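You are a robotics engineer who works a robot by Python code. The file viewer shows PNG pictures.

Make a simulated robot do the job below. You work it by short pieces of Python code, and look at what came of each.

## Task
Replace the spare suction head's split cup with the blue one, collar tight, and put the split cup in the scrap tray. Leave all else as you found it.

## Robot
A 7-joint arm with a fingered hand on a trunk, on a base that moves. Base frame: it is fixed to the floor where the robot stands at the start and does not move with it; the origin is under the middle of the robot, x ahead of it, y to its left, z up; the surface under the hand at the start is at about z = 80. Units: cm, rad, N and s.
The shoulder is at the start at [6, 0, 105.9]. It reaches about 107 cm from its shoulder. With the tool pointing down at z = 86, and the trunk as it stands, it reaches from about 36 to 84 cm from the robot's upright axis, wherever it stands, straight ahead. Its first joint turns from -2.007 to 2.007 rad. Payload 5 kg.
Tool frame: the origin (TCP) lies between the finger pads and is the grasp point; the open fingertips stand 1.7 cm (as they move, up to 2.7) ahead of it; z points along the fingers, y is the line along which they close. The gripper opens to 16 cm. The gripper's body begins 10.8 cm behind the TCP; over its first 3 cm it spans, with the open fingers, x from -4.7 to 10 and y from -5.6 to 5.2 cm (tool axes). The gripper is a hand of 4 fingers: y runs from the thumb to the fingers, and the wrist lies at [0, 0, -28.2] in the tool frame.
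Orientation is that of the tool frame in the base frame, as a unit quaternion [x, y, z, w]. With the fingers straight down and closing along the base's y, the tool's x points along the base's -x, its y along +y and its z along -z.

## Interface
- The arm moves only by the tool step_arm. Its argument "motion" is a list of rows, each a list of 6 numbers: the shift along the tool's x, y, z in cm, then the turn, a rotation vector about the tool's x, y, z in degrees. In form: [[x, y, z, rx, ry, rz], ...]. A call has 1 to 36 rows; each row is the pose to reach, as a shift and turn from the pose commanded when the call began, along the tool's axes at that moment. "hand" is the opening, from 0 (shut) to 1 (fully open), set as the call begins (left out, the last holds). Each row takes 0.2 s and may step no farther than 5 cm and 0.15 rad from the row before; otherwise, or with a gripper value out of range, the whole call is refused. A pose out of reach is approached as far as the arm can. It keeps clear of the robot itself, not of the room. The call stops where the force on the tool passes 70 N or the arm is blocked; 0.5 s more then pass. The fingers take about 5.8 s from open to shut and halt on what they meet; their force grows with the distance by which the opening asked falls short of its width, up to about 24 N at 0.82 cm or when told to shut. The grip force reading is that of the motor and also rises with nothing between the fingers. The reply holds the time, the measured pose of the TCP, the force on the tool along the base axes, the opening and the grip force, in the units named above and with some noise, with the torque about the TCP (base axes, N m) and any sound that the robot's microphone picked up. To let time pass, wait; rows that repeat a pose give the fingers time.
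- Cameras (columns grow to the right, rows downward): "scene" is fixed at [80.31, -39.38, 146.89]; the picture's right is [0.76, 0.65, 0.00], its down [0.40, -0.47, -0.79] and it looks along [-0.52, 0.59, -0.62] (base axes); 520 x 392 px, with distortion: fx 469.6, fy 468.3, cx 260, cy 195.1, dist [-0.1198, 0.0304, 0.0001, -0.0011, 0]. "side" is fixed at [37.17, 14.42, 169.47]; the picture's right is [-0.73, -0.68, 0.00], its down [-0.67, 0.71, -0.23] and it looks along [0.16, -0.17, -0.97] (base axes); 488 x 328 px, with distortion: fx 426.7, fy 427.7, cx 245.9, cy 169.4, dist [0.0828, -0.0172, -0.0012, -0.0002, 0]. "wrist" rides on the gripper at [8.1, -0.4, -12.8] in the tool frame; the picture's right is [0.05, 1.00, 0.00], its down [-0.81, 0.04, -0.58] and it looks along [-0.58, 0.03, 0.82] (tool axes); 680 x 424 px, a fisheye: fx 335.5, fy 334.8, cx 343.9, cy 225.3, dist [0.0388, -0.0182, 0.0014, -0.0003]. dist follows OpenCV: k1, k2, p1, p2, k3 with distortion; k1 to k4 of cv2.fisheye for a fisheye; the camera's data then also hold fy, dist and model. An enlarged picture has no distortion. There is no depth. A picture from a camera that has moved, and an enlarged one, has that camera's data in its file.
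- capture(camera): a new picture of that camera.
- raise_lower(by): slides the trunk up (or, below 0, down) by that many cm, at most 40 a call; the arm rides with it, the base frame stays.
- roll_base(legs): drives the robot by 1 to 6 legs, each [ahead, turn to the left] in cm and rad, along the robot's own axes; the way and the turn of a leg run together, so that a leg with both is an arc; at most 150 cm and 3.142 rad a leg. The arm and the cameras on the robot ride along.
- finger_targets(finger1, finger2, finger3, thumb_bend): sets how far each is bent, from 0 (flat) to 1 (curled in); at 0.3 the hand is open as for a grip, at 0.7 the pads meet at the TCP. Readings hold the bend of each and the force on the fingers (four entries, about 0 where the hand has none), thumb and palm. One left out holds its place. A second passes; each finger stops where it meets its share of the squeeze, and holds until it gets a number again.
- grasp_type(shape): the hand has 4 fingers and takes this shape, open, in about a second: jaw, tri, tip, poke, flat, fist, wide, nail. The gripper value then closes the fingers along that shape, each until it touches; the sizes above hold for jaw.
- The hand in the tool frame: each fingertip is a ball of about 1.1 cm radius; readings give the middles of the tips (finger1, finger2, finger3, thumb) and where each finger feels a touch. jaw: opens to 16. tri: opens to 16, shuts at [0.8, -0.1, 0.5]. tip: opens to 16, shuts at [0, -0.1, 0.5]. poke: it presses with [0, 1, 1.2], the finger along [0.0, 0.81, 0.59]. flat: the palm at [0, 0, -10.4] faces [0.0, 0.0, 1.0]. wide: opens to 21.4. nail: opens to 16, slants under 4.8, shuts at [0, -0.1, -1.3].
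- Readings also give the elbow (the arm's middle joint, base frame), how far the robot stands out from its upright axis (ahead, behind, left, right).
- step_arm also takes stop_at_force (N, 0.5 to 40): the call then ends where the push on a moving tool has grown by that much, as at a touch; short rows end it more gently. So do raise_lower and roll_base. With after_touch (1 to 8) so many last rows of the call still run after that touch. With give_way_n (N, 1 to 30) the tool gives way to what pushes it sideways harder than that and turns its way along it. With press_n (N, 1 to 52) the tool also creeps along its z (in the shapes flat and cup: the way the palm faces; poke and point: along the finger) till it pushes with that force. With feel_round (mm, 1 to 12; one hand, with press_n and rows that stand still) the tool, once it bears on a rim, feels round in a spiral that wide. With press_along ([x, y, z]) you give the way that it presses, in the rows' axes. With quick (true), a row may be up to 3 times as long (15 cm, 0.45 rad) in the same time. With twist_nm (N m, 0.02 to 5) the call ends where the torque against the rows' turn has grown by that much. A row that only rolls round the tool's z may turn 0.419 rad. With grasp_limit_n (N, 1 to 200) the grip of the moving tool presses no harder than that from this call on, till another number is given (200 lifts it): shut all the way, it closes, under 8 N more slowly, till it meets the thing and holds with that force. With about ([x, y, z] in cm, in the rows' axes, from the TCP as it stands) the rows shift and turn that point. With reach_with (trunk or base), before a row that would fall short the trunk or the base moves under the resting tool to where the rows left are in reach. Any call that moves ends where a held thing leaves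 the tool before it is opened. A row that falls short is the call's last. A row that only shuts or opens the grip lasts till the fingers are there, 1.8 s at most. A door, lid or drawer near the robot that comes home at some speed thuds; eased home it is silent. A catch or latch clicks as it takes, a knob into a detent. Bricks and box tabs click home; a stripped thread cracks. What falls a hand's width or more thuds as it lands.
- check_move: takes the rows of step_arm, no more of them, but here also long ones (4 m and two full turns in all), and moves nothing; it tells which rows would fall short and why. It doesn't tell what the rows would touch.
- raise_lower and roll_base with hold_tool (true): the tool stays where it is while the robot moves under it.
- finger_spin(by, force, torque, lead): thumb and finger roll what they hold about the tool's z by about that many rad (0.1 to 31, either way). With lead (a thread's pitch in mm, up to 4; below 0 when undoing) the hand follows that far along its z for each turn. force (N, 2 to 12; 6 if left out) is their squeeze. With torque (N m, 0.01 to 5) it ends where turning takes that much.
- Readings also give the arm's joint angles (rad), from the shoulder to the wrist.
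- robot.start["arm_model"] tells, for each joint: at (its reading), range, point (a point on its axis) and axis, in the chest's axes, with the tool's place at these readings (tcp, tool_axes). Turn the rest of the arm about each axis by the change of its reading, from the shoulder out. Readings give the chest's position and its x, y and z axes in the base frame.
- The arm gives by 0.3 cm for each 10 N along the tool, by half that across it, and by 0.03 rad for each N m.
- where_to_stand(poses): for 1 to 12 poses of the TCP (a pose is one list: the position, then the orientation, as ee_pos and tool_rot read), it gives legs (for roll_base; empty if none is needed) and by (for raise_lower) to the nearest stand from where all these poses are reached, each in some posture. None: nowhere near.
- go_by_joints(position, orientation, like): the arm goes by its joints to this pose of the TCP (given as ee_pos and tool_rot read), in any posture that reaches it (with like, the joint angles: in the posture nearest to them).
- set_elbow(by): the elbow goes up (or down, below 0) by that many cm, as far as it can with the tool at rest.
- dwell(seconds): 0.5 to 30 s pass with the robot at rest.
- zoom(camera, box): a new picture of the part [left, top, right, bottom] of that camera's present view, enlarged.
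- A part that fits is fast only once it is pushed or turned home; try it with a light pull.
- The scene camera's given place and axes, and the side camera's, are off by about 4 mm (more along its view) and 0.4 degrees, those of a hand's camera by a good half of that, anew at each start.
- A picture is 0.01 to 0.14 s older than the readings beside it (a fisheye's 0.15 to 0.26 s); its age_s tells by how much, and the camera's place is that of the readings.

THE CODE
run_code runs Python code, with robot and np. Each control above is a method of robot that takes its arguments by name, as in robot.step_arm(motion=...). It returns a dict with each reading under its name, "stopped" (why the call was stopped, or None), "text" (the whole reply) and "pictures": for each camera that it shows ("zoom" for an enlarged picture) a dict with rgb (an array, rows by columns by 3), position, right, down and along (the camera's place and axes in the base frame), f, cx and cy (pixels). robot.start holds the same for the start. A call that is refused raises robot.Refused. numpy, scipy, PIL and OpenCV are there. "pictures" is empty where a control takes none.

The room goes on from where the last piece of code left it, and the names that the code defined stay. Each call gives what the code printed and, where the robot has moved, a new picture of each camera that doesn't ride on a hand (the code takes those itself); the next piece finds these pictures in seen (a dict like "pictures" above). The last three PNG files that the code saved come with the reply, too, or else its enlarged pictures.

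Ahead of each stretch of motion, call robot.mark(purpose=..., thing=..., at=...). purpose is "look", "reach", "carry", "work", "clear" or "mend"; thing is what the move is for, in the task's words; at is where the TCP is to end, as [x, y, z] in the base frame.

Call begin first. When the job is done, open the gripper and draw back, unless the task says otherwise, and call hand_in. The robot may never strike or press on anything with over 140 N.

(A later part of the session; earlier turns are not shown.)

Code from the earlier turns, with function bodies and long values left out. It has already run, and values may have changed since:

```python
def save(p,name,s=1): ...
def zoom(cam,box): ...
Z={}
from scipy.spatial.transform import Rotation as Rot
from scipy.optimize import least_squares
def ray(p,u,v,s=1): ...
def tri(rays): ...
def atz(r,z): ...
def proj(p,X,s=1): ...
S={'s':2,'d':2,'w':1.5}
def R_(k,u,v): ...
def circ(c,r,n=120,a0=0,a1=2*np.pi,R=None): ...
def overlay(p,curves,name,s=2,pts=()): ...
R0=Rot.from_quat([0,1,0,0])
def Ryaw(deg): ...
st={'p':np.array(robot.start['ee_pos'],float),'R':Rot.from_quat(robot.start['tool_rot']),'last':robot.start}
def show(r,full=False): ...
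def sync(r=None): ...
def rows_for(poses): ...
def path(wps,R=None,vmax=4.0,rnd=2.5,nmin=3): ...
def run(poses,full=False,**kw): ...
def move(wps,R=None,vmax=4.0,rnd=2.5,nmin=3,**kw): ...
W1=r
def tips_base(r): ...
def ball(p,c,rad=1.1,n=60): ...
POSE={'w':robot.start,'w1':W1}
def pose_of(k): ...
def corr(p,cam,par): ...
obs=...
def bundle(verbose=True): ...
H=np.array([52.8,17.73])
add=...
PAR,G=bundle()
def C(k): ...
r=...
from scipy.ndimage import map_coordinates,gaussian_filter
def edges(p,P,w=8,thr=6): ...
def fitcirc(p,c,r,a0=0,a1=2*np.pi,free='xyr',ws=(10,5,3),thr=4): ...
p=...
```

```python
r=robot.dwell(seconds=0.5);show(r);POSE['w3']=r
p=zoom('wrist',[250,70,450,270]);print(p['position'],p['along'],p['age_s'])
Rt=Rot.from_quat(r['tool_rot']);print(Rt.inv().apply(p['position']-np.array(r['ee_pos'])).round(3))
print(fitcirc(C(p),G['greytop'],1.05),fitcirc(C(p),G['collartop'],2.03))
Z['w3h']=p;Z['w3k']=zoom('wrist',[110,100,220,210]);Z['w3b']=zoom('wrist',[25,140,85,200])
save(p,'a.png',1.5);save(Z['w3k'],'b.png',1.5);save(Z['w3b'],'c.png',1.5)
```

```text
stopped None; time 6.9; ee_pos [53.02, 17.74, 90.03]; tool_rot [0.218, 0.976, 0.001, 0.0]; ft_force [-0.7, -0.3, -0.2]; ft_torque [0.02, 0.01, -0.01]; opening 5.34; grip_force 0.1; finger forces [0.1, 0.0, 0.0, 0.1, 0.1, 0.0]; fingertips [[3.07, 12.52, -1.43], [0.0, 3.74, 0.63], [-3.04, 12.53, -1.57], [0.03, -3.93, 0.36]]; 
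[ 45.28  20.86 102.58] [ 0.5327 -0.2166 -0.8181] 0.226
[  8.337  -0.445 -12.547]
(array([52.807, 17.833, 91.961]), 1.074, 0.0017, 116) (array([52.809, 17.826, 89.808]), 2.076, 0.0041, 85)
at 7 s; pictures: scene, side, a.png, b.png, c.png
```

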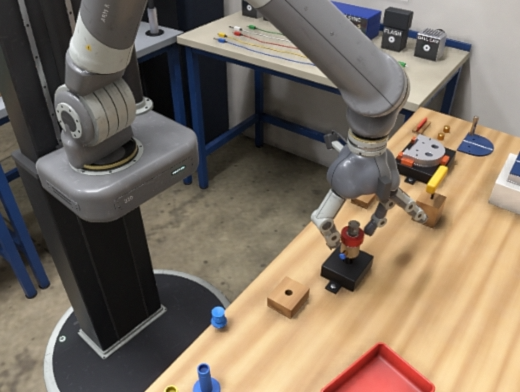

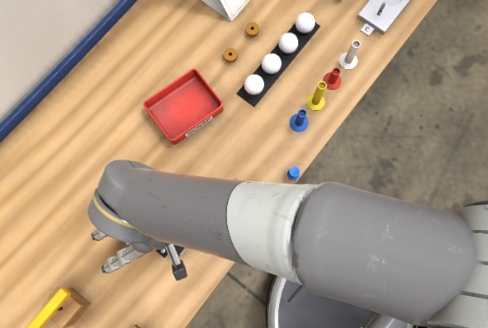

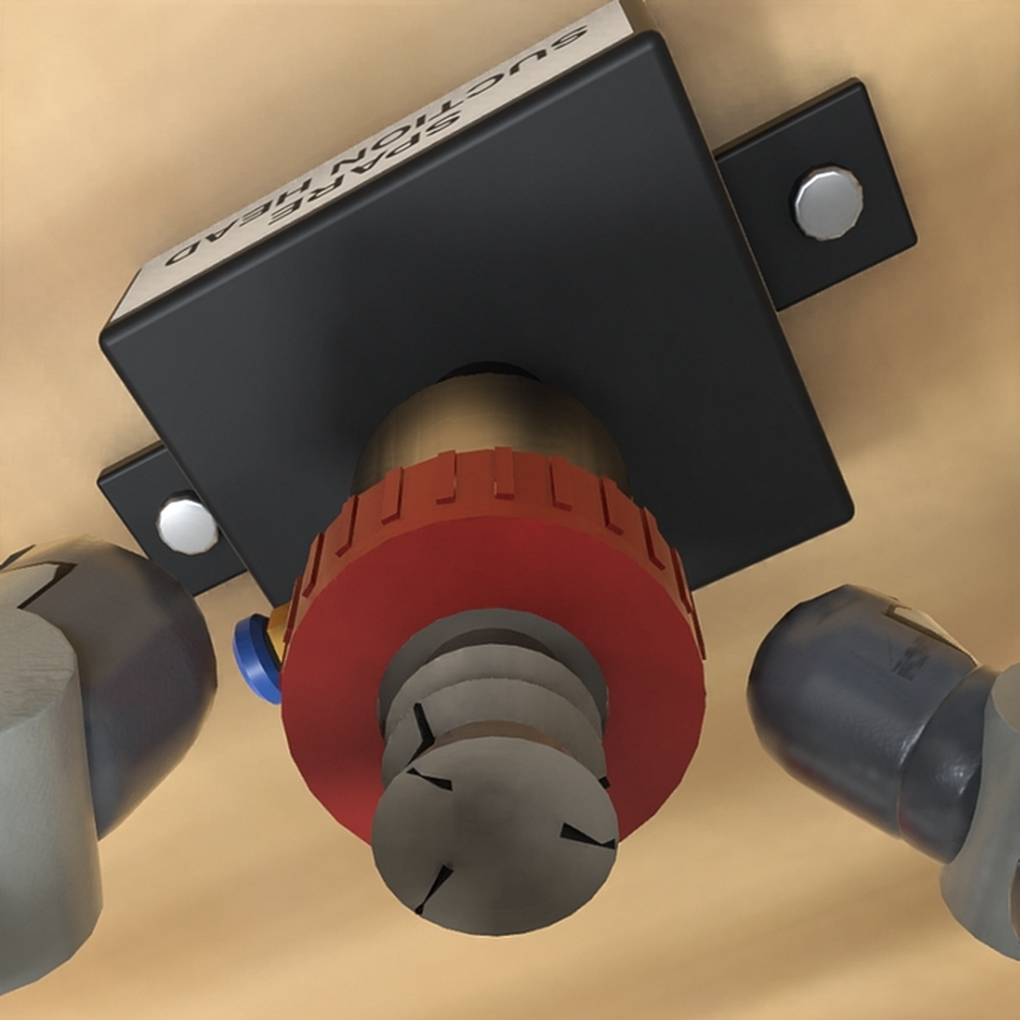

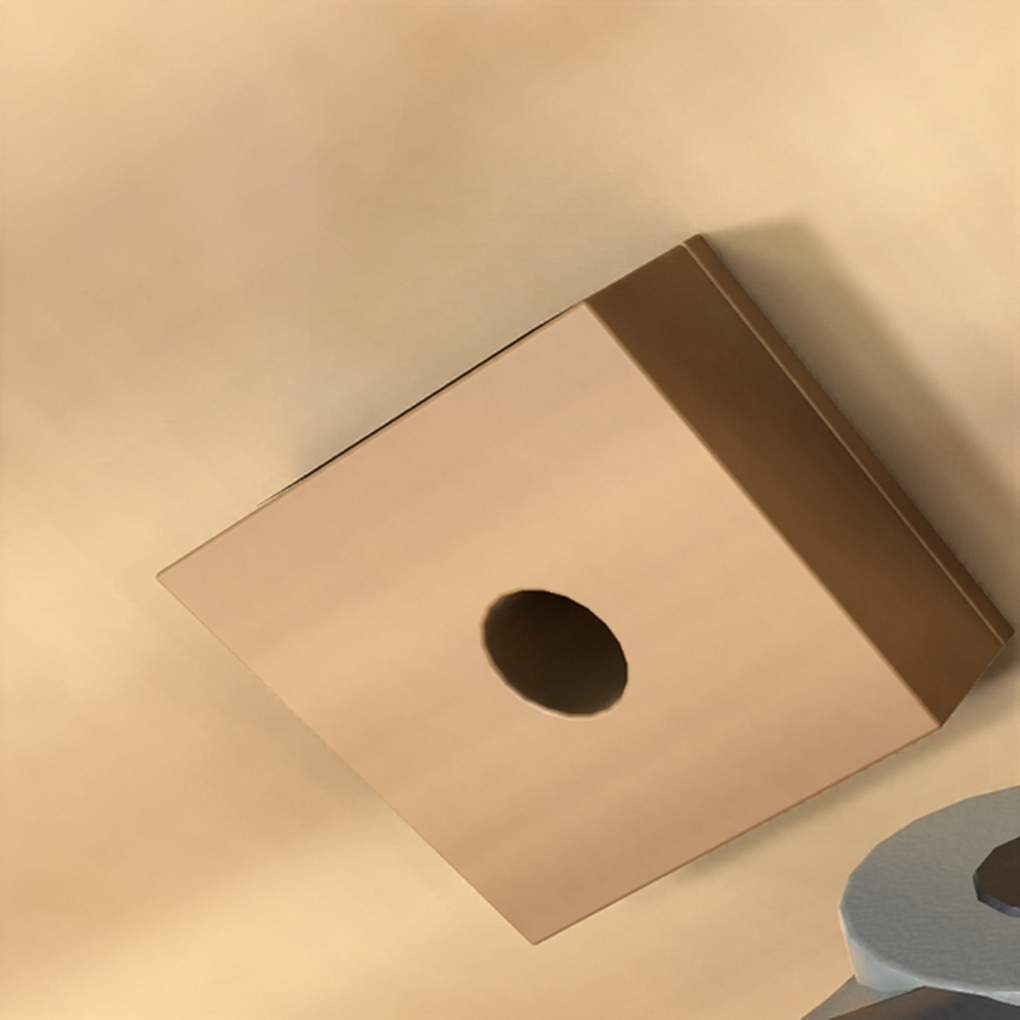

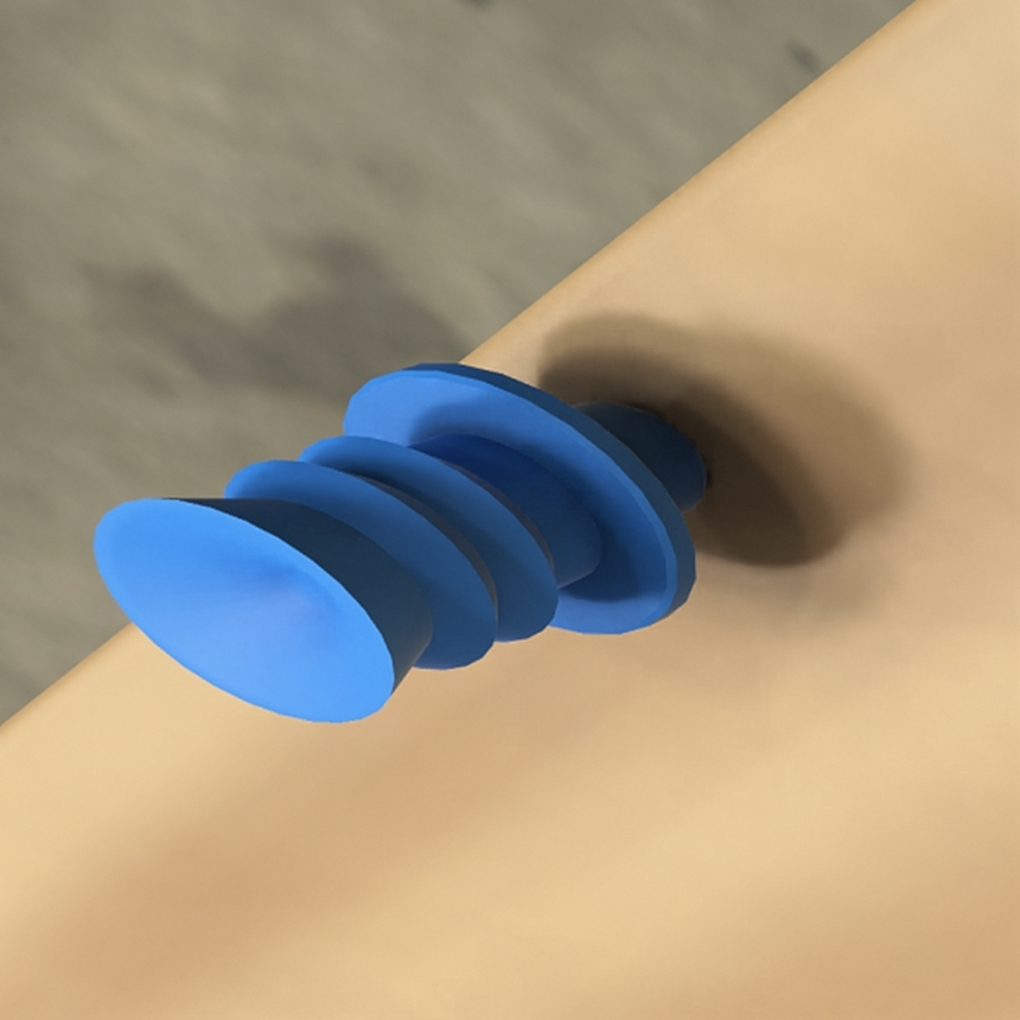

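```python
for n in obs: obs[n]=[a for a in obs[n] if not a[0].startswith('w2')]
add={'bolt':('w3h',187,525),'bolt2':('w3h',829,203),'hole':('w3k',554,653),'blk1':('w3k',156,576),'blk2':('w3k',584,301),'blk3':('w3k',940,727),'blk4':('w3k',533,944),'blk2b':('w3k',699,234),'blk3b':('w3k',1015,632),'bluetop':('w3b',245,610),'greytop':('w3h',495,836),'collartop':('w3h',494,700)}
for n,a in add.items(): obs[n].append(a)
def recentre(n,r):
    new=[]
    for k,u,v in obs[n]:
        p=C(k);c0=atz(ray(p,u,v,S[k[0]]),G[n][2])
        c,rr,e,m=fitcirc(p,c0,r,ws=(8,4,2.5))
        uv=proj(p,c,S[k[0]])[0];print(n,k,c,rr,e,m,(uv-[u,v]).round(1));new.append((k,*uv))
    obs[n]=new
recentre('greytop',1.06);recentre('collartop',2.05);recentre('bluetop',1.06)
PAR,G=bundle()
MOUNT=np.array([8.12,-0.4,-12.78])
AM=np.array([[0.0515,0.9987,0],[-0.815,0.042,-0.578],[-0.577,0.030,0.816]]).T
def tcp_cam(p):
    Rm=np.stack([p['right'],p['down'],p['along']],1)@np.linalg.inv(AM);R=Rot.from_matrix(Rm)
    return np.array(p['position'])-R.apply(MOUNT),R
t,Rt=tcp_cam(Z['w3h']);print(t,Rt.inv().apply(G['collartop']-t))
```

```text
greytop sh [52.708 17.826 91.961] 1.067 0.0019 117 [-1.4 -1.4]
greytop dh [52.727 17.822 91.961] 1.07 0.0013 115 [-0.4 -0.1]
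greytop wh [52.803 17.982 91.961] 1.069 0.0041 118 [-1.1  1.2]
greytop w1h [52.78  17.714 91.961] 1.074 0.0022 115 [-0.3  1.3]
greytop w3h [52.807 17.833 91.961] 1.074 0.0018 118 [-0.8  4.4]
collartop sh [52.696 17.865 89.808] 2.055 0.0016 93 [-0.6 -1.8]
collartop dh [52.738 17.822 89.808] 2.059 0.0059 117 [-1.2  0.2]
collartop wh [52.816 18.022 89.808] 2.059 0.0064 106 [-2.2  5.1]
collartop w1h [52.786 17.706 89.808] 2.075 0.005 101 [-1.4 -0.1]
collartop w3h [52.809 17.826 89.808] 2.076 0.0039 84 [-1.6 10.7]
bluetop sb2 [43.326 -6.956 83.792] 1.067 0.002 118 [-0.4 -1.1]
bluetop db [43.355 -6.954 83.792] 1.067 0.0015 114 [-0.5 -0.2]
bluetop wb [43.356 -6.869 83.792] 1.067 0.0017 119 [-1.5  2.6]
bluetop w1b [43.309 -7.171 83.792] 1.072 0.0019 120 [0.8 3.1]
bluetop w3b [43.275 -7.046 83.792] 1.074 0.0029 119 [1.  3.3]
cost 15.648714185926071 {'s': array([ 0.3085,  0.1087,  0.654 , -0.0022, -0.0013, -0.0008]), 'd': array([ 0.0898,  0.1223,  0.0129, -0.0033, -0.0007, -0.0004]), 'w': array([-0.0979,  0.2061, -0.013 ,  0.0021, -0.0025, -0.0012])}
bluetop [43.4  -6.92 83.83] [0.08 0.07 0.09]
greytop [52.76 17.79 92.05] [0.06 0.06 0.08]
collartop [52.76 17.79 89.94] [0.06 0.06 0.08]
hole [48.88  4.85 82.4 ] [0.07 0.07 0.08]
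bolt [53.23 12.59 80.67] [0.06 0.06 0.09]
bolt2 [52.3  23.   80.66] [0.06 0.07 0.09]
blk1 [46.68  1.66 82.38] [0.07 0.07 0.08]
blk2 [46.15  7.59 82.38] [0.07 0.07 0.08]
blk3 [51.09  8.04 82.38] [0.06 0.06 0.08]
blk4 [51.63  2.11 82.38] [0.07 0.07 0.08]
blk1b [46.68  1.65 79.95] [0.07 0.07 0.09]
blk2b [46.15  7.6  79.9 ] [0.07 0.07 0.09]
blk3b [51.11  8.05 79.95] [0.07 0.07 0.09]
blk4b [51.64  2.14 79.89] [0.07 0.08 0.1 ]
{('known', 'w1f', 840): 0.073, ('known', 's1', 662): 0.085}
[52.76259661 17.79783965 89.7715371 ] [ 0.00094865 -0.00746179 -0.16869058]
at 7 s; pictures: none, as the robot has not moved
```

```python
H=np.array([52.76,17.79]);st['p']=t.copy()
robot.mark(purpose='work',thing='collar of the spare suction head',at=[52.76,17.79,90.0])
r=robot.finger_spin(by=-6.28,force=10,lead=-2);show(r,True)
Z['w4h']=zoom('wrist',[250,70,450,270]);Z['s4']=zoom('scene',[310,212,396,277])
print(tcp_cam(Z['w4h'])[0])
save(Z['w4h'],'a.png',1.5);save(Z['s4'],'b.png',2)
```

```text
time: 38.8
ee_pos: [52.93, 17.78, 90.1]
tool_rot: [0.214, 0.977, 0.003, 0.0]
ft_force: [0.3, -0.3, 0.1]
mean force: [-0.1, 0.05, -0.26]
ft_torque: [-0.02, 0.02, 0.02]
opening: 4.89
grip_force: 0.2
shape: tip
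bend: [0.01, 0.57, 0.02, 0.58]
finger forces: [0.1, 0.0, 0.1, 0.0, 0.2, 0.1]
fingertips: [[3.07, 12.52, -1.43], [0.01, 3.65, 0.7], [-3.0, 12.38, -1.4], [0.06, -3.76, 0.37]]
joint angles: [-0.117, 0.377, 0.29, 1.909, -0.405, 1.016, -0.937]
elbow: [23.38, 3.26, 140.74]
trunk travel left (down, up): [-66.8, 32.2]
robot x, y, heading: [0.12, -0.02, -0.002]
stands out: [62.4, 30.2, 34.5, 34.5]
chest position: [0.03, -0.0, 105.93]
chest axes: [[1.0, 0.0, -0.0001], [0.0, 1.0, -0.0001], [0.0001, 0.0001, 1.0]]
fingers rolled: -6.283
strokes: 4
[52.8097019  17.85962244 90.00881939]
at 39 s; pictures: scene, side, a.png, b.png
```

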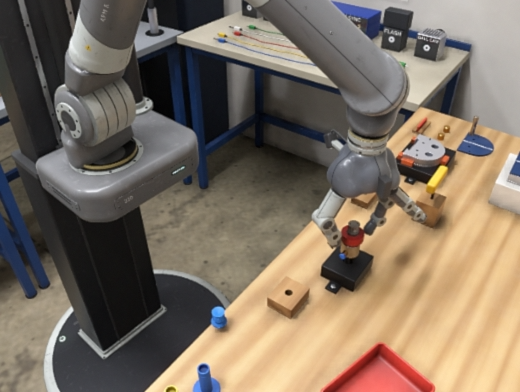

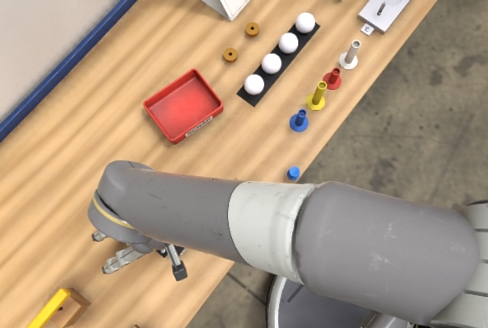

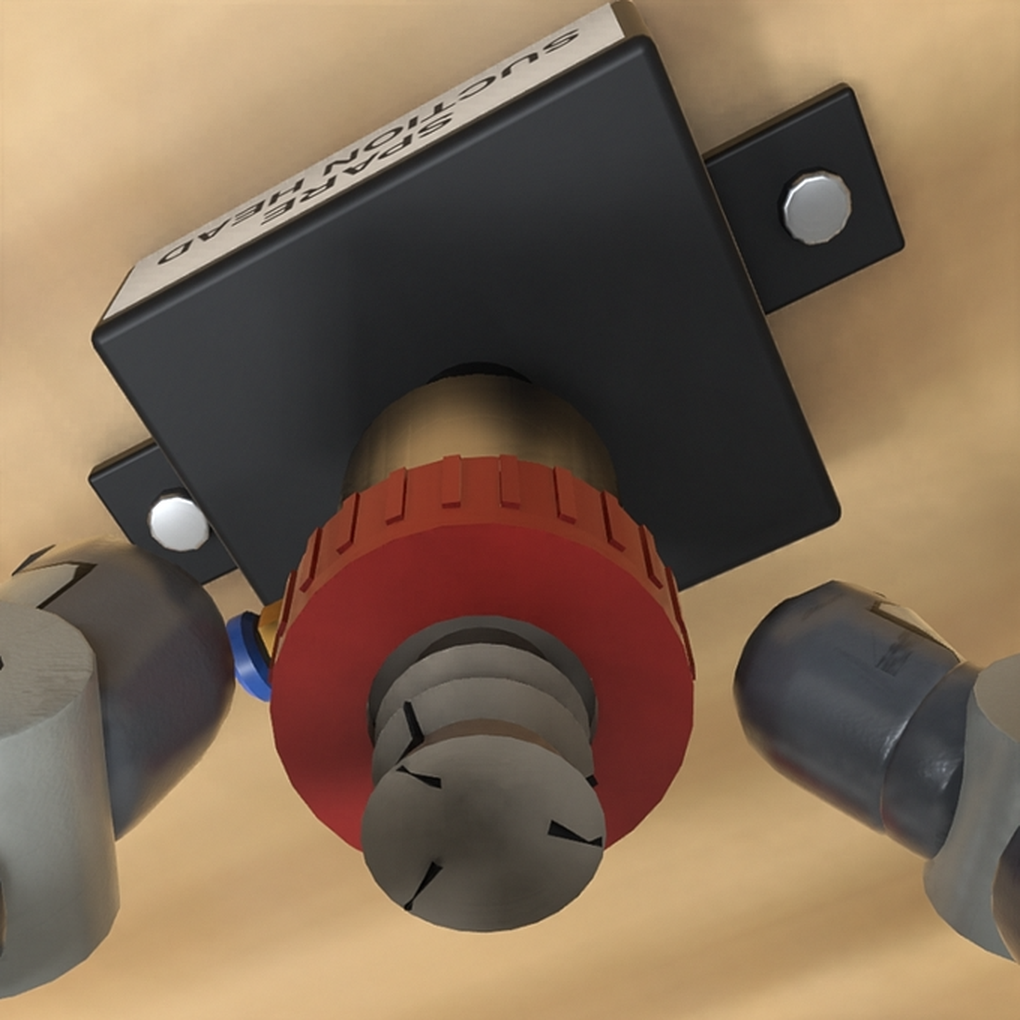

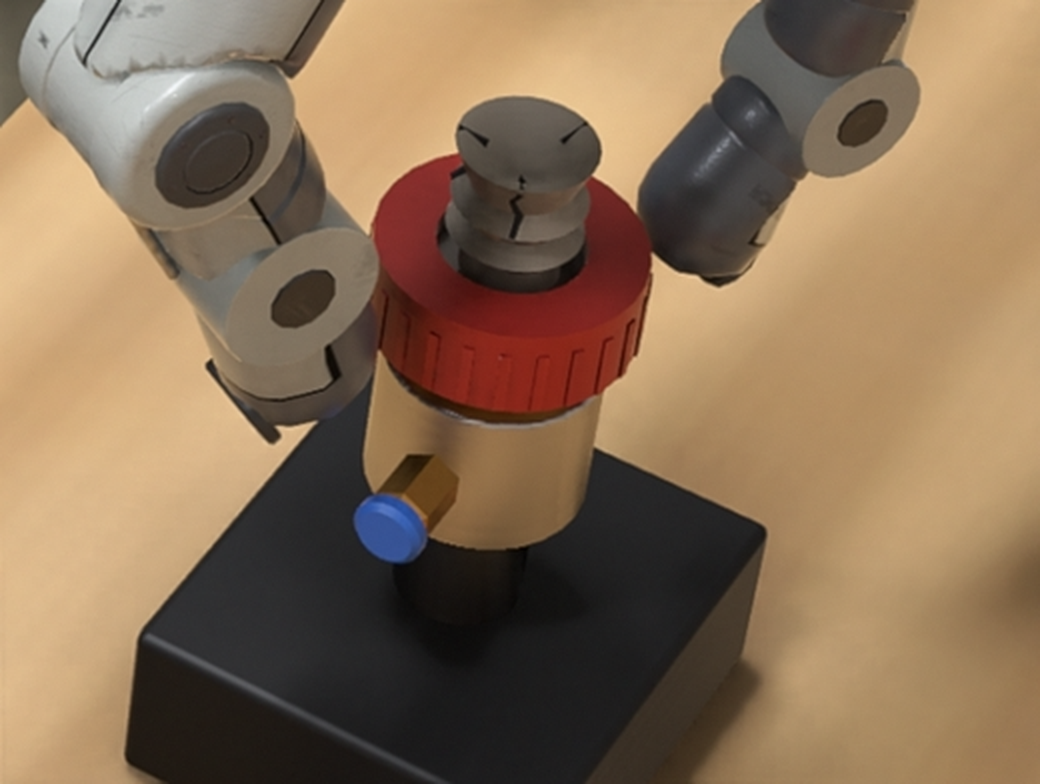

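```python
def height_on_axis(k,r,z0,a0=0,a1=2*np.pi):
    p=C(k);c,rr,e,n=fitcirc(p,[*H,z0],r,a0,a1,free='xy',ws=(5,3,2))
    o=p['position'];d=c-o
    s=((H-o[:2])@d[:2])/(d[:2]@d[:2]);q=o+s*d
    return q.round(3),e,n
print(fitcirc(C('sh'),G['collartop'],2.05),fitcirc(C('sh'),G['greytop'],1.06))
for k in ['sh','s4']: print(k,height_on_axis(k,2.055,90.0),height_on_axis(k,1.065,92.05))
for k in ['w3h','w4h']: print(k,fitcirc(C(k),[*H,90.0],2.055,free='xyz'),fitcirc(C(k),G['greytop'],1.065,free='xyz'),height_on_axis(k,2.055,90.0))
```

```text
(array([52.764, 17.795, 89.94 ]), 2.052, 0.002, 98) (array([52.758, 17.793, 92.05 ]), 1.067, 0.0016, 119)
sh (array([52.766, 17.793, 89.944]), 0.0068, 94) (array([52.76 , 17.79 , 92.053]), 0.0017, 120)
s4 (array([52.766, 17.793, 90.092]), 0.0053, 91) (array([52.762, 17.791, 92.054]), 0.0056, 119)
w3h (array([52.782, 17.825, 89.852]), 2.055, 0.0031, 85) (array([52.79 , 17.825, 91.964]), 1.065, 0.0017, 116) (array([52.767, 17.809, 89.898]), 0.0084, 55)
w4h (array([52.587, 17.861, 90.408]), 2.055, 0.0139, 62) (array([52.851, 17.765, 92.073]), 1.065, 0.003, 115) (array([52.766, 17.806, 89.862]), 0.0069, 32)
at 39 s; pictures: none, as the robot has not moved
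```

```python
robot.mark(purpose='work',thing='collar of the spare suction head',at=[52.76,17.79,90.6])
r=robot.finger_spin(by=-25,force=10,lead=-1.5);show(r,True)
Z['w5h']=zoom('wrist',[250,70,450,270]);Z['s5']=zoom('scene',[310,212,396,277])
print(tcp_cam(Z['w5h'])[0])
save(Z['w5h'],'a.png',1.5);save(Z['s5'],'b.png',2)
```

```text
time: 108.2
ee_pos: [52.88, 17.83, 90.45]
tool_rot: [0.745, -0.667, -0.004, 0.005]
ft_force: [-0.2, 0.3, 0.6]
mean force: [-0.06, -0.15, -0.12]
ft_torque: [0.0, 0.01, -0.01]
opening: 4.65
grip_force: 0.1
shape: tip
bend: [0.03, 0.58, 0.03, 0.58]
finger forces: [0.1, 0.1, 0.1, 0.1, 0.1, 0.1]
fingertips: [[3.0, 12.17, -1.19], [0.03, 3.45, 0.67], [-3.01, 12.37, -1.39], [-0.02, -3.55, 0.38]]
joint angles: [0.213, 0.457, 0.702, 1.892, -0.651, 1.093, -2.89]
elbow: [25.79, -1.64, 139.18]
trunk travel left (down, up): [-66.8, 32.2]
robot x, y, heading: [0.12, -0.02, -0.002]
stands out: [61.7, 30.2, 34.5, 34.5]
chest position: [0.03, -0.0, 105.93]
chest axes: [[1.0, 0.0, -0.0001], [0.0, 1.0, -0.0001], [0.0001, 0.0001, 1.0]]
fingers rolled: -17.802
strokes: 7
[52.88062323 17.92985694 90.22642185]
at 108 s; pictures: scene, side, a.png, b.png
```

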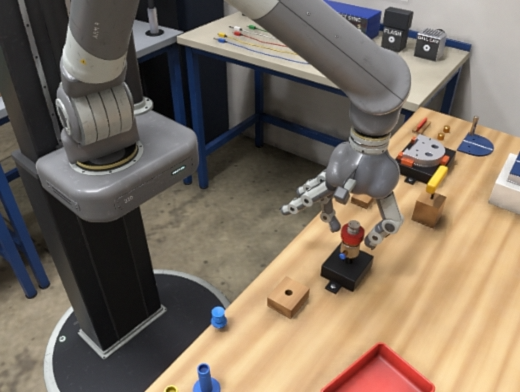

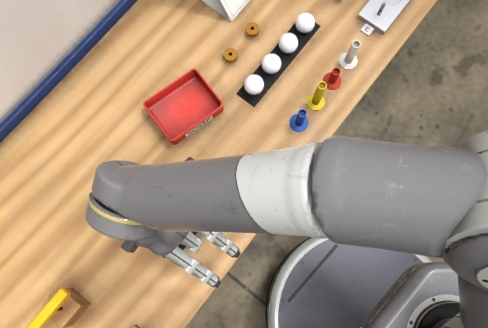

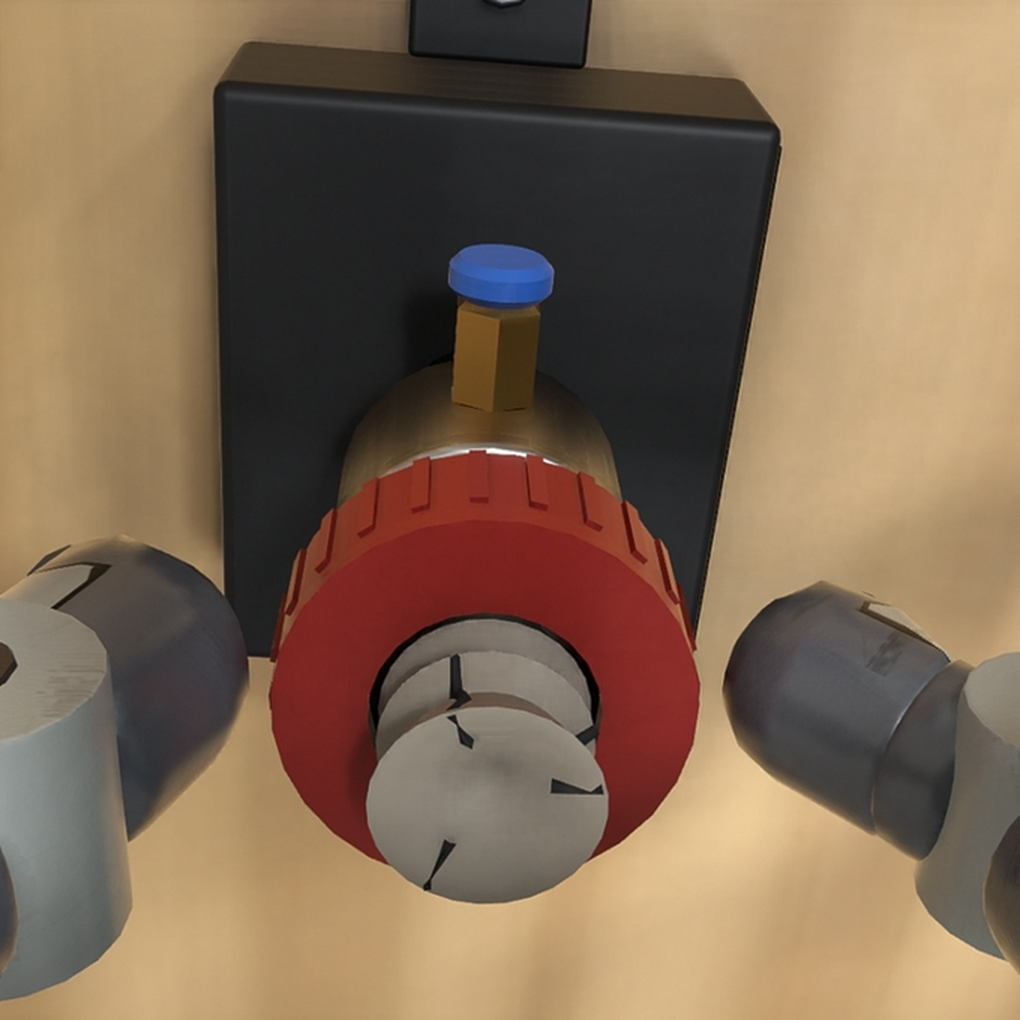

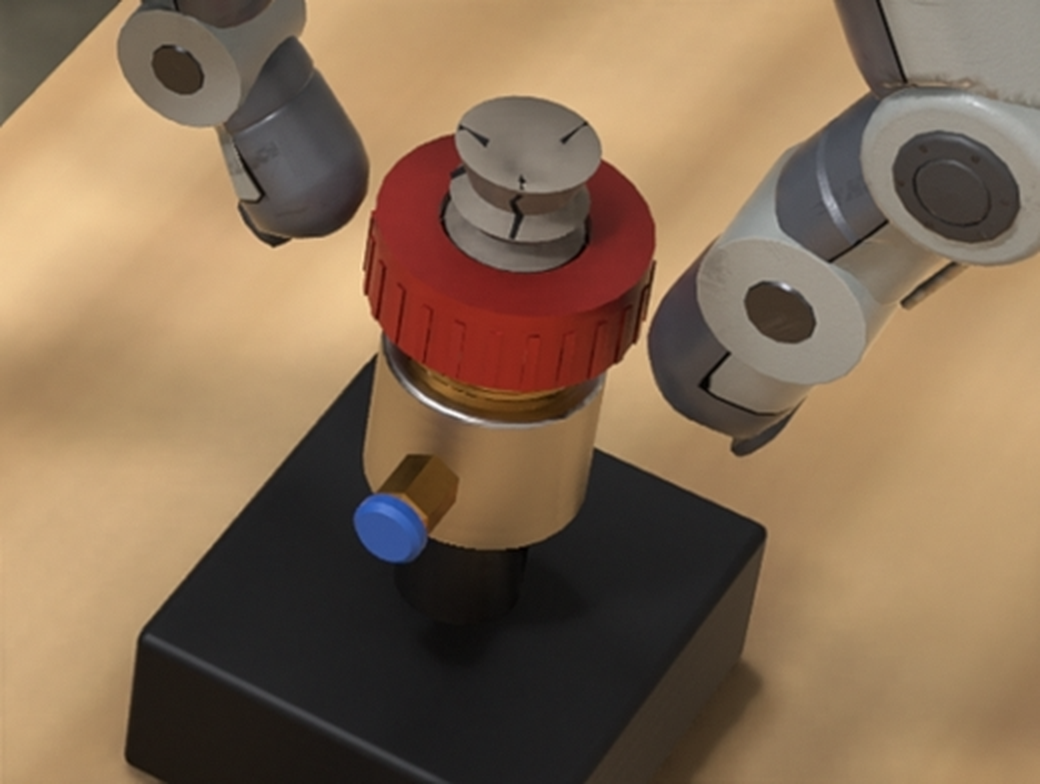

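```python
print(r['stopped'],[k for k in r])
print(height_on_axis('s5',2.055,90.5))
POSE['w5']=r
p=C('w5h')
c0=atz(ray(p,487,805,1.5),92.05);c,rr,e,n=fitcirc(p,c0,1.065);print(c,rr,e,n)
c1=atz(ray(p,486,712,1.5),90.52);print(fitcirc(p,c1,2.055))
obs['greytop'].append(('w5h',*proj(p,c,1.5)[0]))
w=robot.capture(camera='wrist')['pictures']['wrist'];save(w,'a.png',1.5)
PAR,G=bundle()
t,Rt=tcp_cam(Z['w5h']);print(t,Rt.inv().apply(G['collartop']-t),(Rt*R0.inv()).as_euler('zyx',degrees=True))
```

```text
None ['stopped', 'text', 'time', 'ee_pos', 'tool_rot', 'ft_force', 'mean force', 'ft_torque', 'opening', 'grip_force', 'shape', 'bend', 'finger forces', 'fingertips', 'joint angles', 'elbow', 'trunk travel left (down, up)', 'robot x, y, heading', 'stands out', 'chest position', 'chest axes', 'fingers rolled', 'strokes', 'pictures']
(array([52.763, 17.792, 90.517]), 0.0013, 82)
[52.938 17.877 92.05 ] 1.061 0.0024 115
(array([52.939, 17.877, 90.52 ]), 2.044, 0.004, 100)
cost 17.693258831833475 {'s': array([ 3.076e-01,  9.970e-02,  7.303e-01, -2.500e-03, -1.000e-04,
       -9.000e-04]), 'd': array([ 0.029 ,  0.1555,  0.0454, -0.0033, -0.001 ,  0.0002]), 'w': array([-0.003 ,  0.2007,  0.0267,  0.0018, -0.0029, -0.0008])}
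bluetop [43.45 -6.84 83.8 ] [0.06 0.05 0.09]
greytop [52.81 17.87 92.02] [0.03 0.03 0.08]
collartop [52.81 17.87 89.91] [0.03 0.03 0.08]
hole [48.93  4.93 82.37] [0.05 0.04 0.08]
bolt [53.28 12.67 80.64] [0.04 0.04 0.09]
bolt2 [52.36 23.07 80.64] [0.04 0.04 0.09]
blk1 [46.73  1.74 82.35] [0.05 0.04 0.08]
blk2 [46.2   7.67 82.35] [0.05 0.04 0.08]
blk3 [51.15  8.12 82.36] [0.04 0.04 0.08]
blk4 [51.67  2.19 82.36] [0.05 0.04 0.08]
blk1b [46.73  1.73 79.93] [0.05 0.05 0.09]
blk2b [46.2   7.68 79.88] [0.05 0.04 0.09]
blk3b [51.17  8.13 79.92] [0.05 0.04 0.09]
blk4b [51.69  2.22 79.87] [0.05 0.06 0.1 ]
{('known', 'w1f', 840): 0.143, ('known', 'w1f', 175): 0.116, ('known', 's1', 288): 0.085}
[52.88062323 17.92985694 90.22642185] [0.05596052 0.06884799 0.3133339 ] [ 9.63072849e+01  7.16574823e-01 -7.65024252e-02]
at 108 s; pictures: a.png
```

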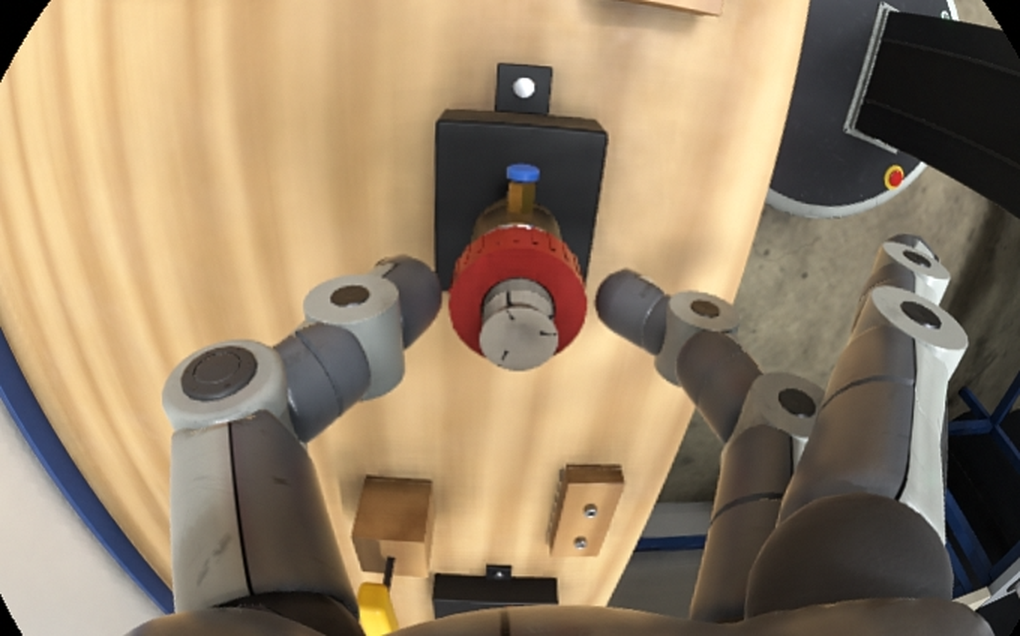

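```python
H=G['greytop'][:2].copy();ZC0=height_on_axis('sh',2.055,89.91)[0][2];print(H,ZC0)
st['p'],st['R']=t.copy(),Rt
def yaw_of(R): return (R*R0.inv()).as_euler('ZYX',degrees=True)[0]
def turn_path(p1,dyaw,step=16):
    y0=yaw_of(st['R']);tilt=(st['R']*Ryaw(y0).inv()).as_rotvec()
    n=int(np.ceil(abs(dyaw)/step*1.3))+1;out=[]
    for s in np.arange(1,n+1)/n:
        u=0.5*s+0.5*(3*s*s-2*s**3)
        out.append((st['p']+(np.array(p1)-st['p'])*u,Rot.from_rotvec(tilt*(1-u))*Ryaw(y0+dyaw*u)))
    return out
robot.mark(purpose='work',thing='collar of the spare suction head',at=[*map(float,H),90.8])
r=run(turn_path([*H,90.55],-150,step=8),hand=0.31)
t,Rt=tcp_cam(robot.capture(camera='wrist')['pictures']['wrist']);print(t,(Rt*R0.inv()).as_euler('ZYX',degrees=True))
if np.linalg.norm(t[:2]-H)<0.2 and abs(t[2]-90.55)<0.15:
    r=robot.finger_spin(by=-15.7,force=10,lead=-1.5);show(r,True)
Z['w6h']=zoom('wrist',[250,70,450,270]);Z['s6']=zoom('scene',[310,212,396,277])
print(tcp_cam(Z['w6h'])[0])
save(Z['w6h'],'a.png',1.5);save(Z['s6'],'b.png',2)
```

```text
[52.81386616 17.86700571] 89.915
stopped None; time 113.9; ee_pos [52.75, 17.74, 90.75]; tool_rot [0.453, 0.892, 0.0, 0.001]; ft_force [0.0, 0.7, -0.7]; ft_torque [-0.02, -0.05, -0.02]; opening 4.86; grip_force 0.1; finger forces [0.1, 0.0, 0.0, 0.0, 0.0, 0.0]; fingertips [[3.03, 12.59, -1.48], [0.03, 3.45, 0.67], [-3.04, 12.39, -1.38], [-0.04, -3.76, 0.36]]; 
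[52.63823951 17.68455969 90.60257001] [-5.38333740e+01 -1.19542707e-02  1.21311554e-01]
[52.63823951 17.68455969 90.60257001]
at 114 s; pictures: scene, side, a.png, b.png
```

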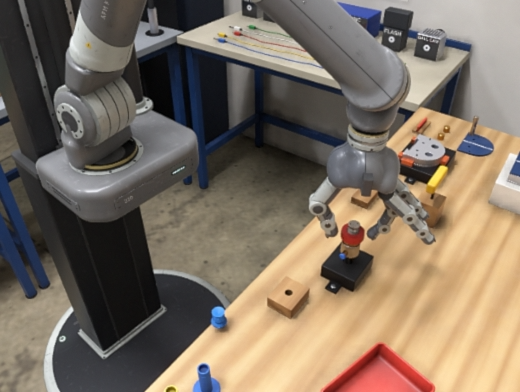

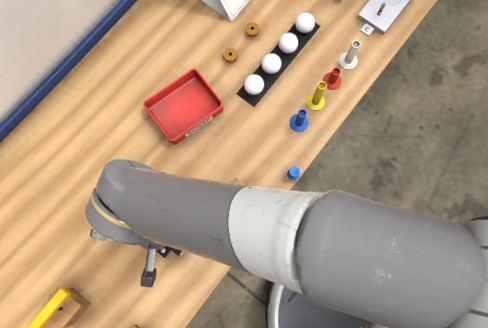

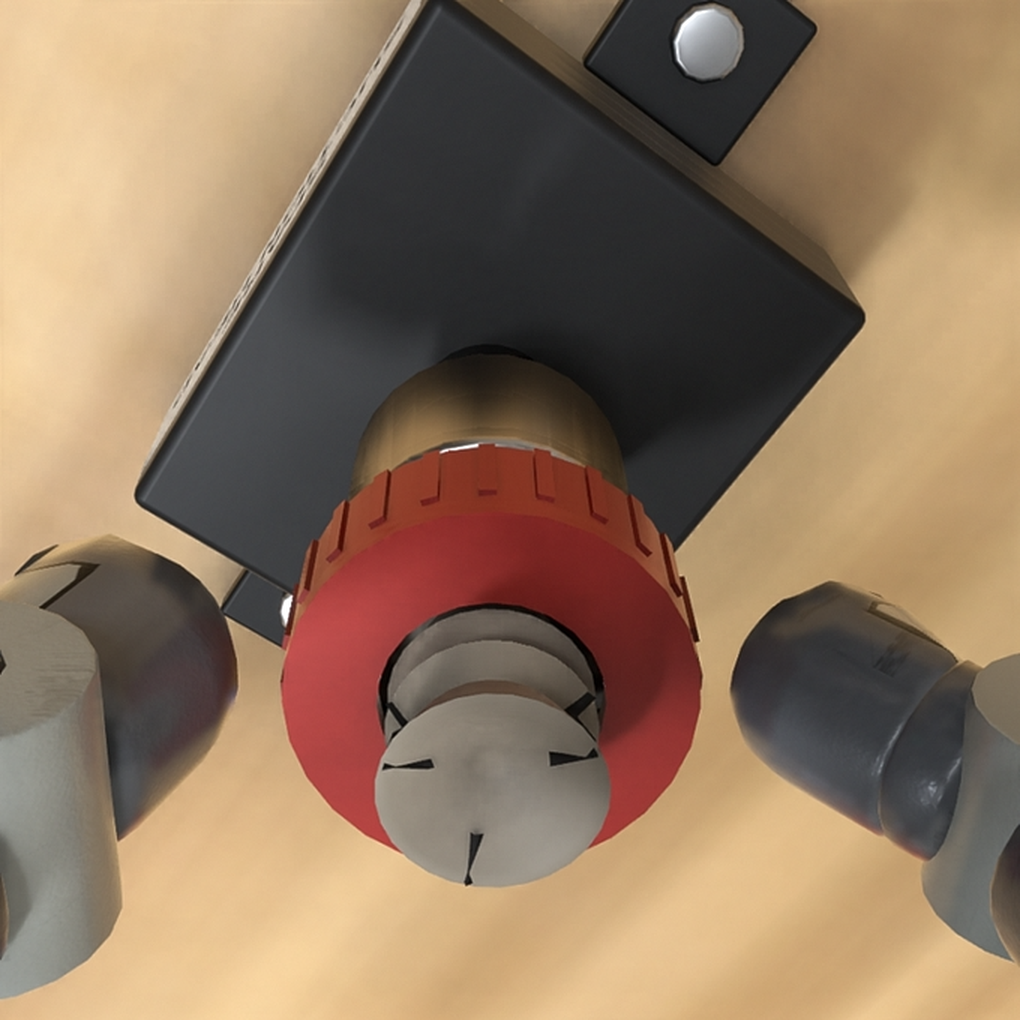

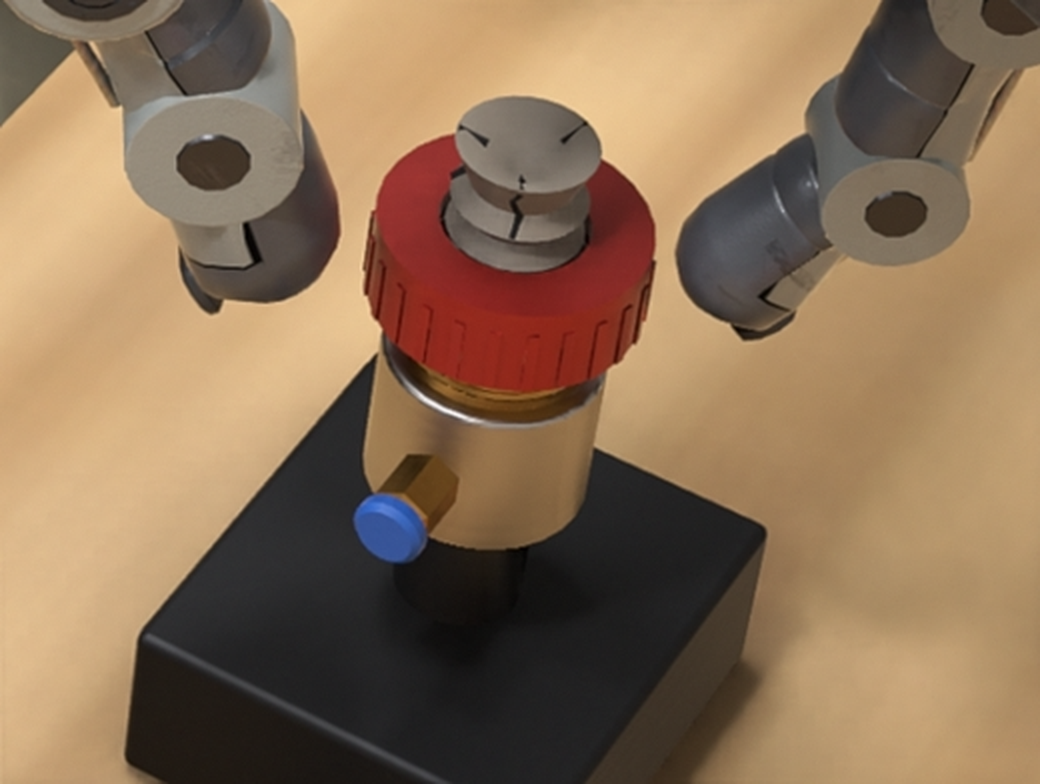

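```python
def intool(p,X):
    t,Rt=tcp_cam(p);return Rt.inv().apply(np.array(X)-t).round(3)
for k,uv,zc in [('w3h',(494,840),89.915),('w4h',(483,835),90.065),('w5h',(487,808),90.49),('w6h',(492,793),90.49)]:
    p=C(k);c0=atz(ray(p,*uv,1.5),92.02)
    c,rr,e,n=fitcirc(p,c0,1.067,free='xyz')
    c2,rr2,e2,n2=fitcirc(p,c+[0,0,zc-92.02],2.055,free='xyz',ws=(4,3,2))
    print(k,c,e,intool(Z[k],c),'|',c2,e2,intool(Z[k],c2),tcp_cam(Z[k])[0].round(2))
```

```text
w3h [52.858 17.895 91.913] 0.0017 [-0.037  0.13  -2.142] | [52.839 17.9   89.818] 0.003 [-0.026  0.125 -0.046] [52.76 17.8  89.77]
w4h [52.918 17.836 92.022] 0.0027 [-0.107  0.035 -2.013] | [52.907 17.84  90.073] 0.0036 [-0.097  0.023 -0.064] [52.81 17.86 90.01]
w5h [52.837 17.93  91.955] 0.0023 [-0.005  0.065 -1.728] | [52.839 17.926 90.423] 0.0035 [-0.001  0.044 -0.196] [52.88 17.93 90.23]
w6h [52.785 17.68  91.975] 0.0032 [-0.091  0.119 -1.372] | [52.778 17.687 90.444] 0.0043 [-0.08   0.114  0.159] [52.64 17.68 90.6 ]
at 114 s; pictures: none, as the robot has not moved
```

```python
r=robot.finger_spin(by=-15.7,force=10,lead=-1.5);show(r,True)
Z['w7h']=zoom('wrist',[250,70,450,270]);Z['s7']=zoom('scene',[310,212,396,277])
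print(tcp_cam(Z['w7h'])[0])
save(Z['w7h'],'a.png',1.5);save(Z['s7'],'b.png',2)
```

```text
time: 121.7
ee_pos: [52.89, 17.74, 91.24]
tool_rot: [0.747, -0.665, 0.001, 0.001]
ft_force: [0.8, -0.2, -0.5]
ft_torque: [0.0, 0.02, -0.04]
opening: 3.57
grip_force: 10.0
shape: tip
bend: [0.27, 0.61, 0.25, 0.61]
finger forces: [0.0, 9.3, 0.0, 0.0, 9.2, 0.0]
fingertips: [[2.98, 9.51, 0.41], [0.06, 2.86, 0.57], [-3.05, 9.73, 0.38], [0.04, -3.16, 0.36]]
touch: [-, [-0.17, 2.01, 0.62], -, [0.1, -2.07, 0.35]]
joint angles: [0.218, 0.435, 0.705, 1.897, -0.644, 1.096, -2.904]
elbow: [25.07, -1.57, 139.98]
trunk travel left (down, up): [-66.8, 32.2]
robot x, y, heading: [0.12, -0.02, -0.002]
stands out: [61.3, 30.2, 34.5, 34.5]
chest position: [0.03, -0.0, 105.93]
chest axes: [[1.0, 0.0, -0.0001], [0.0, 1.0, -0.0001], [0.0001, 0.0001, 1.0]]
fingers rolled: -2.618
strokes: 2
stopped: it has come off its thread and is still held
[52.71810858 17.81811598 91.22359293]
at 122 s; pictures: scene, side, a.png, b.png
```

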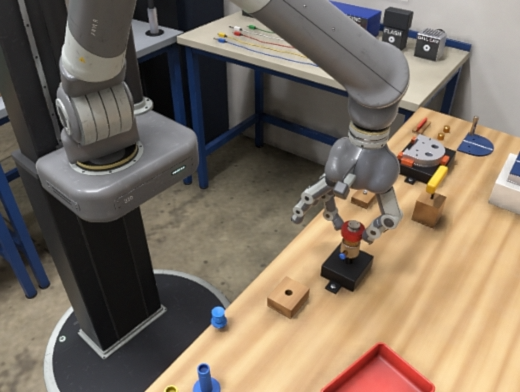

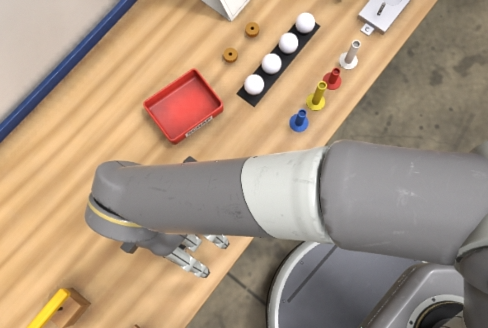

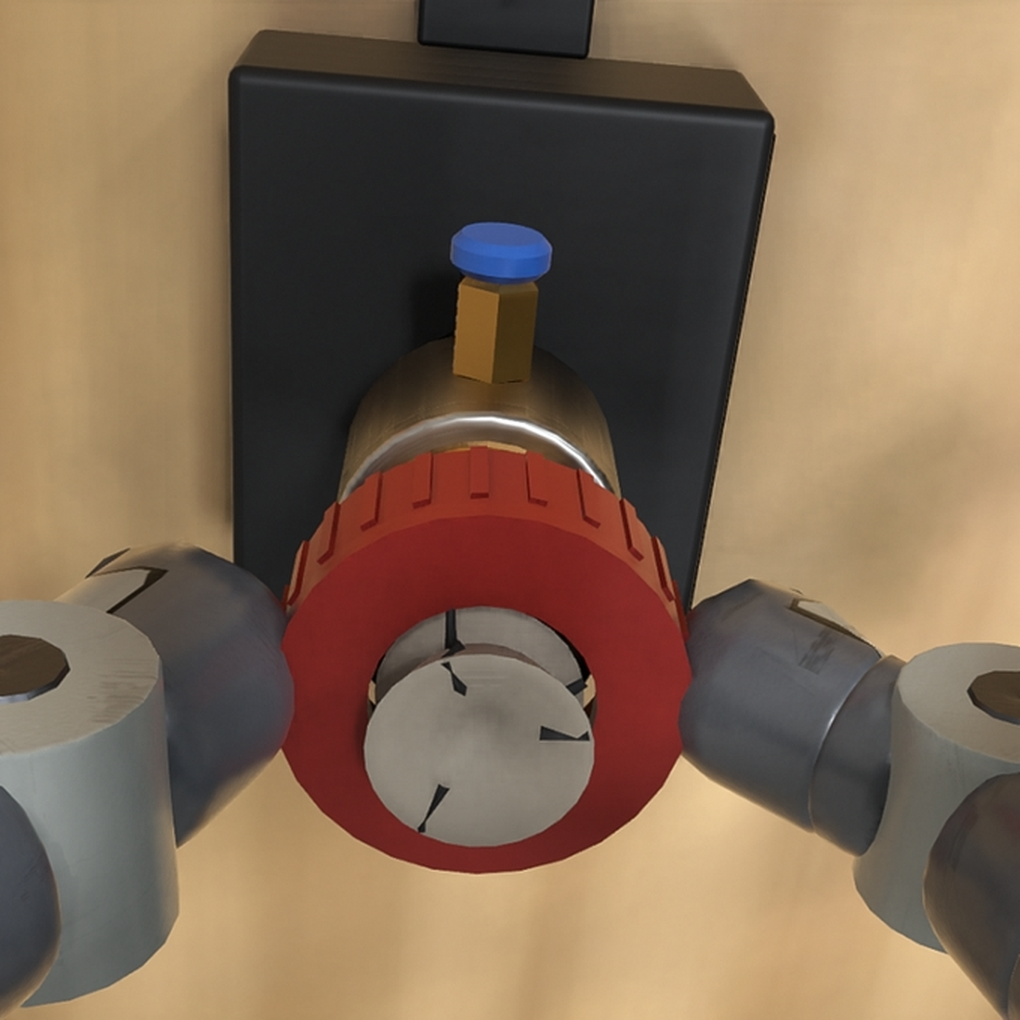

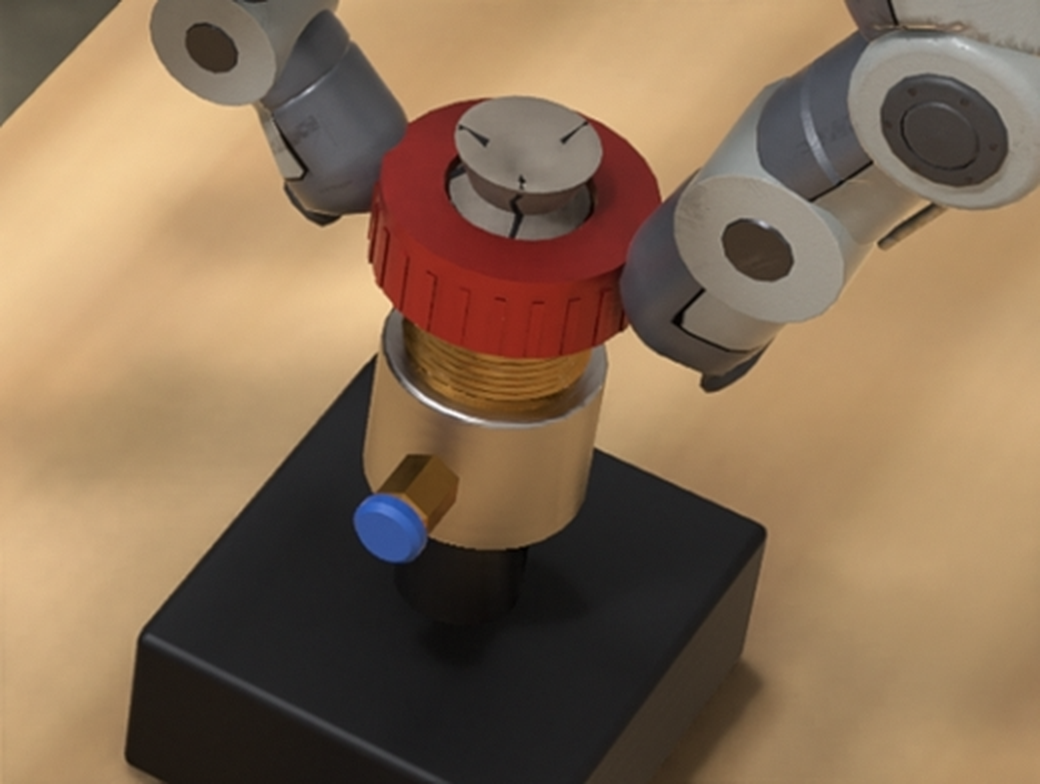

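```python
sc=robot.start['pictures']['scene'];sd=robot.start['pictures']['side']
print('T handle end',tri([ray(sc,431,184),ray(sd,64,291)]))
print('block',atz(ray(sc,434,228),80),atz(ray(sc,412,219),80),'screws',atz(ray(sc,365,209),80),'box',atz(ray(sc,489,202),80))
print('edge',atz(ray(sd,188,327),80),atz(ray(sd,305,172),80))
t,Rt=tcp_cam(Z['w7h']);st['p']=np.array([*H,t[2]]);st['R']=Ryaw(yaw_of(Rt));print((Rt*R0.inv()).as_euler('ZYX',degrees=True))
SPOT=np.array([67.,16.])
robot.mark(purpose='carry',thing='collar, off the head to the bench',at=[67,16,81.7])
r=move([[*H,95.3]],vmax=0.5)
Z['s8']=zoom('scene',[305,195,405,270]);Z['w8h']=zoom('wrist',[250,70,450,270])
save(Z['s8'],'a.png',2);save(Z['w8h'],'b.png',1.5)
```

```text
T handle end (array([58.  , 37.69, 92.47]), [0.08, 0.08])
block [60.35855881 40.87630327 80.        ] [55.29656424 40.44082207 80.        ] screws [45.5691131  36.59851947 80.        ] box [66.59852528 58.0470254  80.        ]
edge [38.51268954 29.572291   80.        ] [42.27847434 -9.60387498 80.        ]
[9.66848523e+01 4.53608318e-02 2.50369801e-03]
stopped None; time 124.6; ee_pos [52.72, 17.71, 95.17]; tool_rot [0.747, -0.665, 0.0, 0.001]; ft_force [1.0, -0.6, -0.2]; ft_torque [-0.01, 0.04, -0.04]; opening 3.5; grip_force 23.5; finger forces [0.0, 21.8, 0.0, 0.0, 21.8, 0.1]; fingertips [[2.96, 9.58, 0.52], [0.06, 2.69, 0.55], [-2.96, 9.44, 0.42], [-0.02, -3.04, 0.31]];
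at 125 s; pictures: scene, side, a.png, b.png
```

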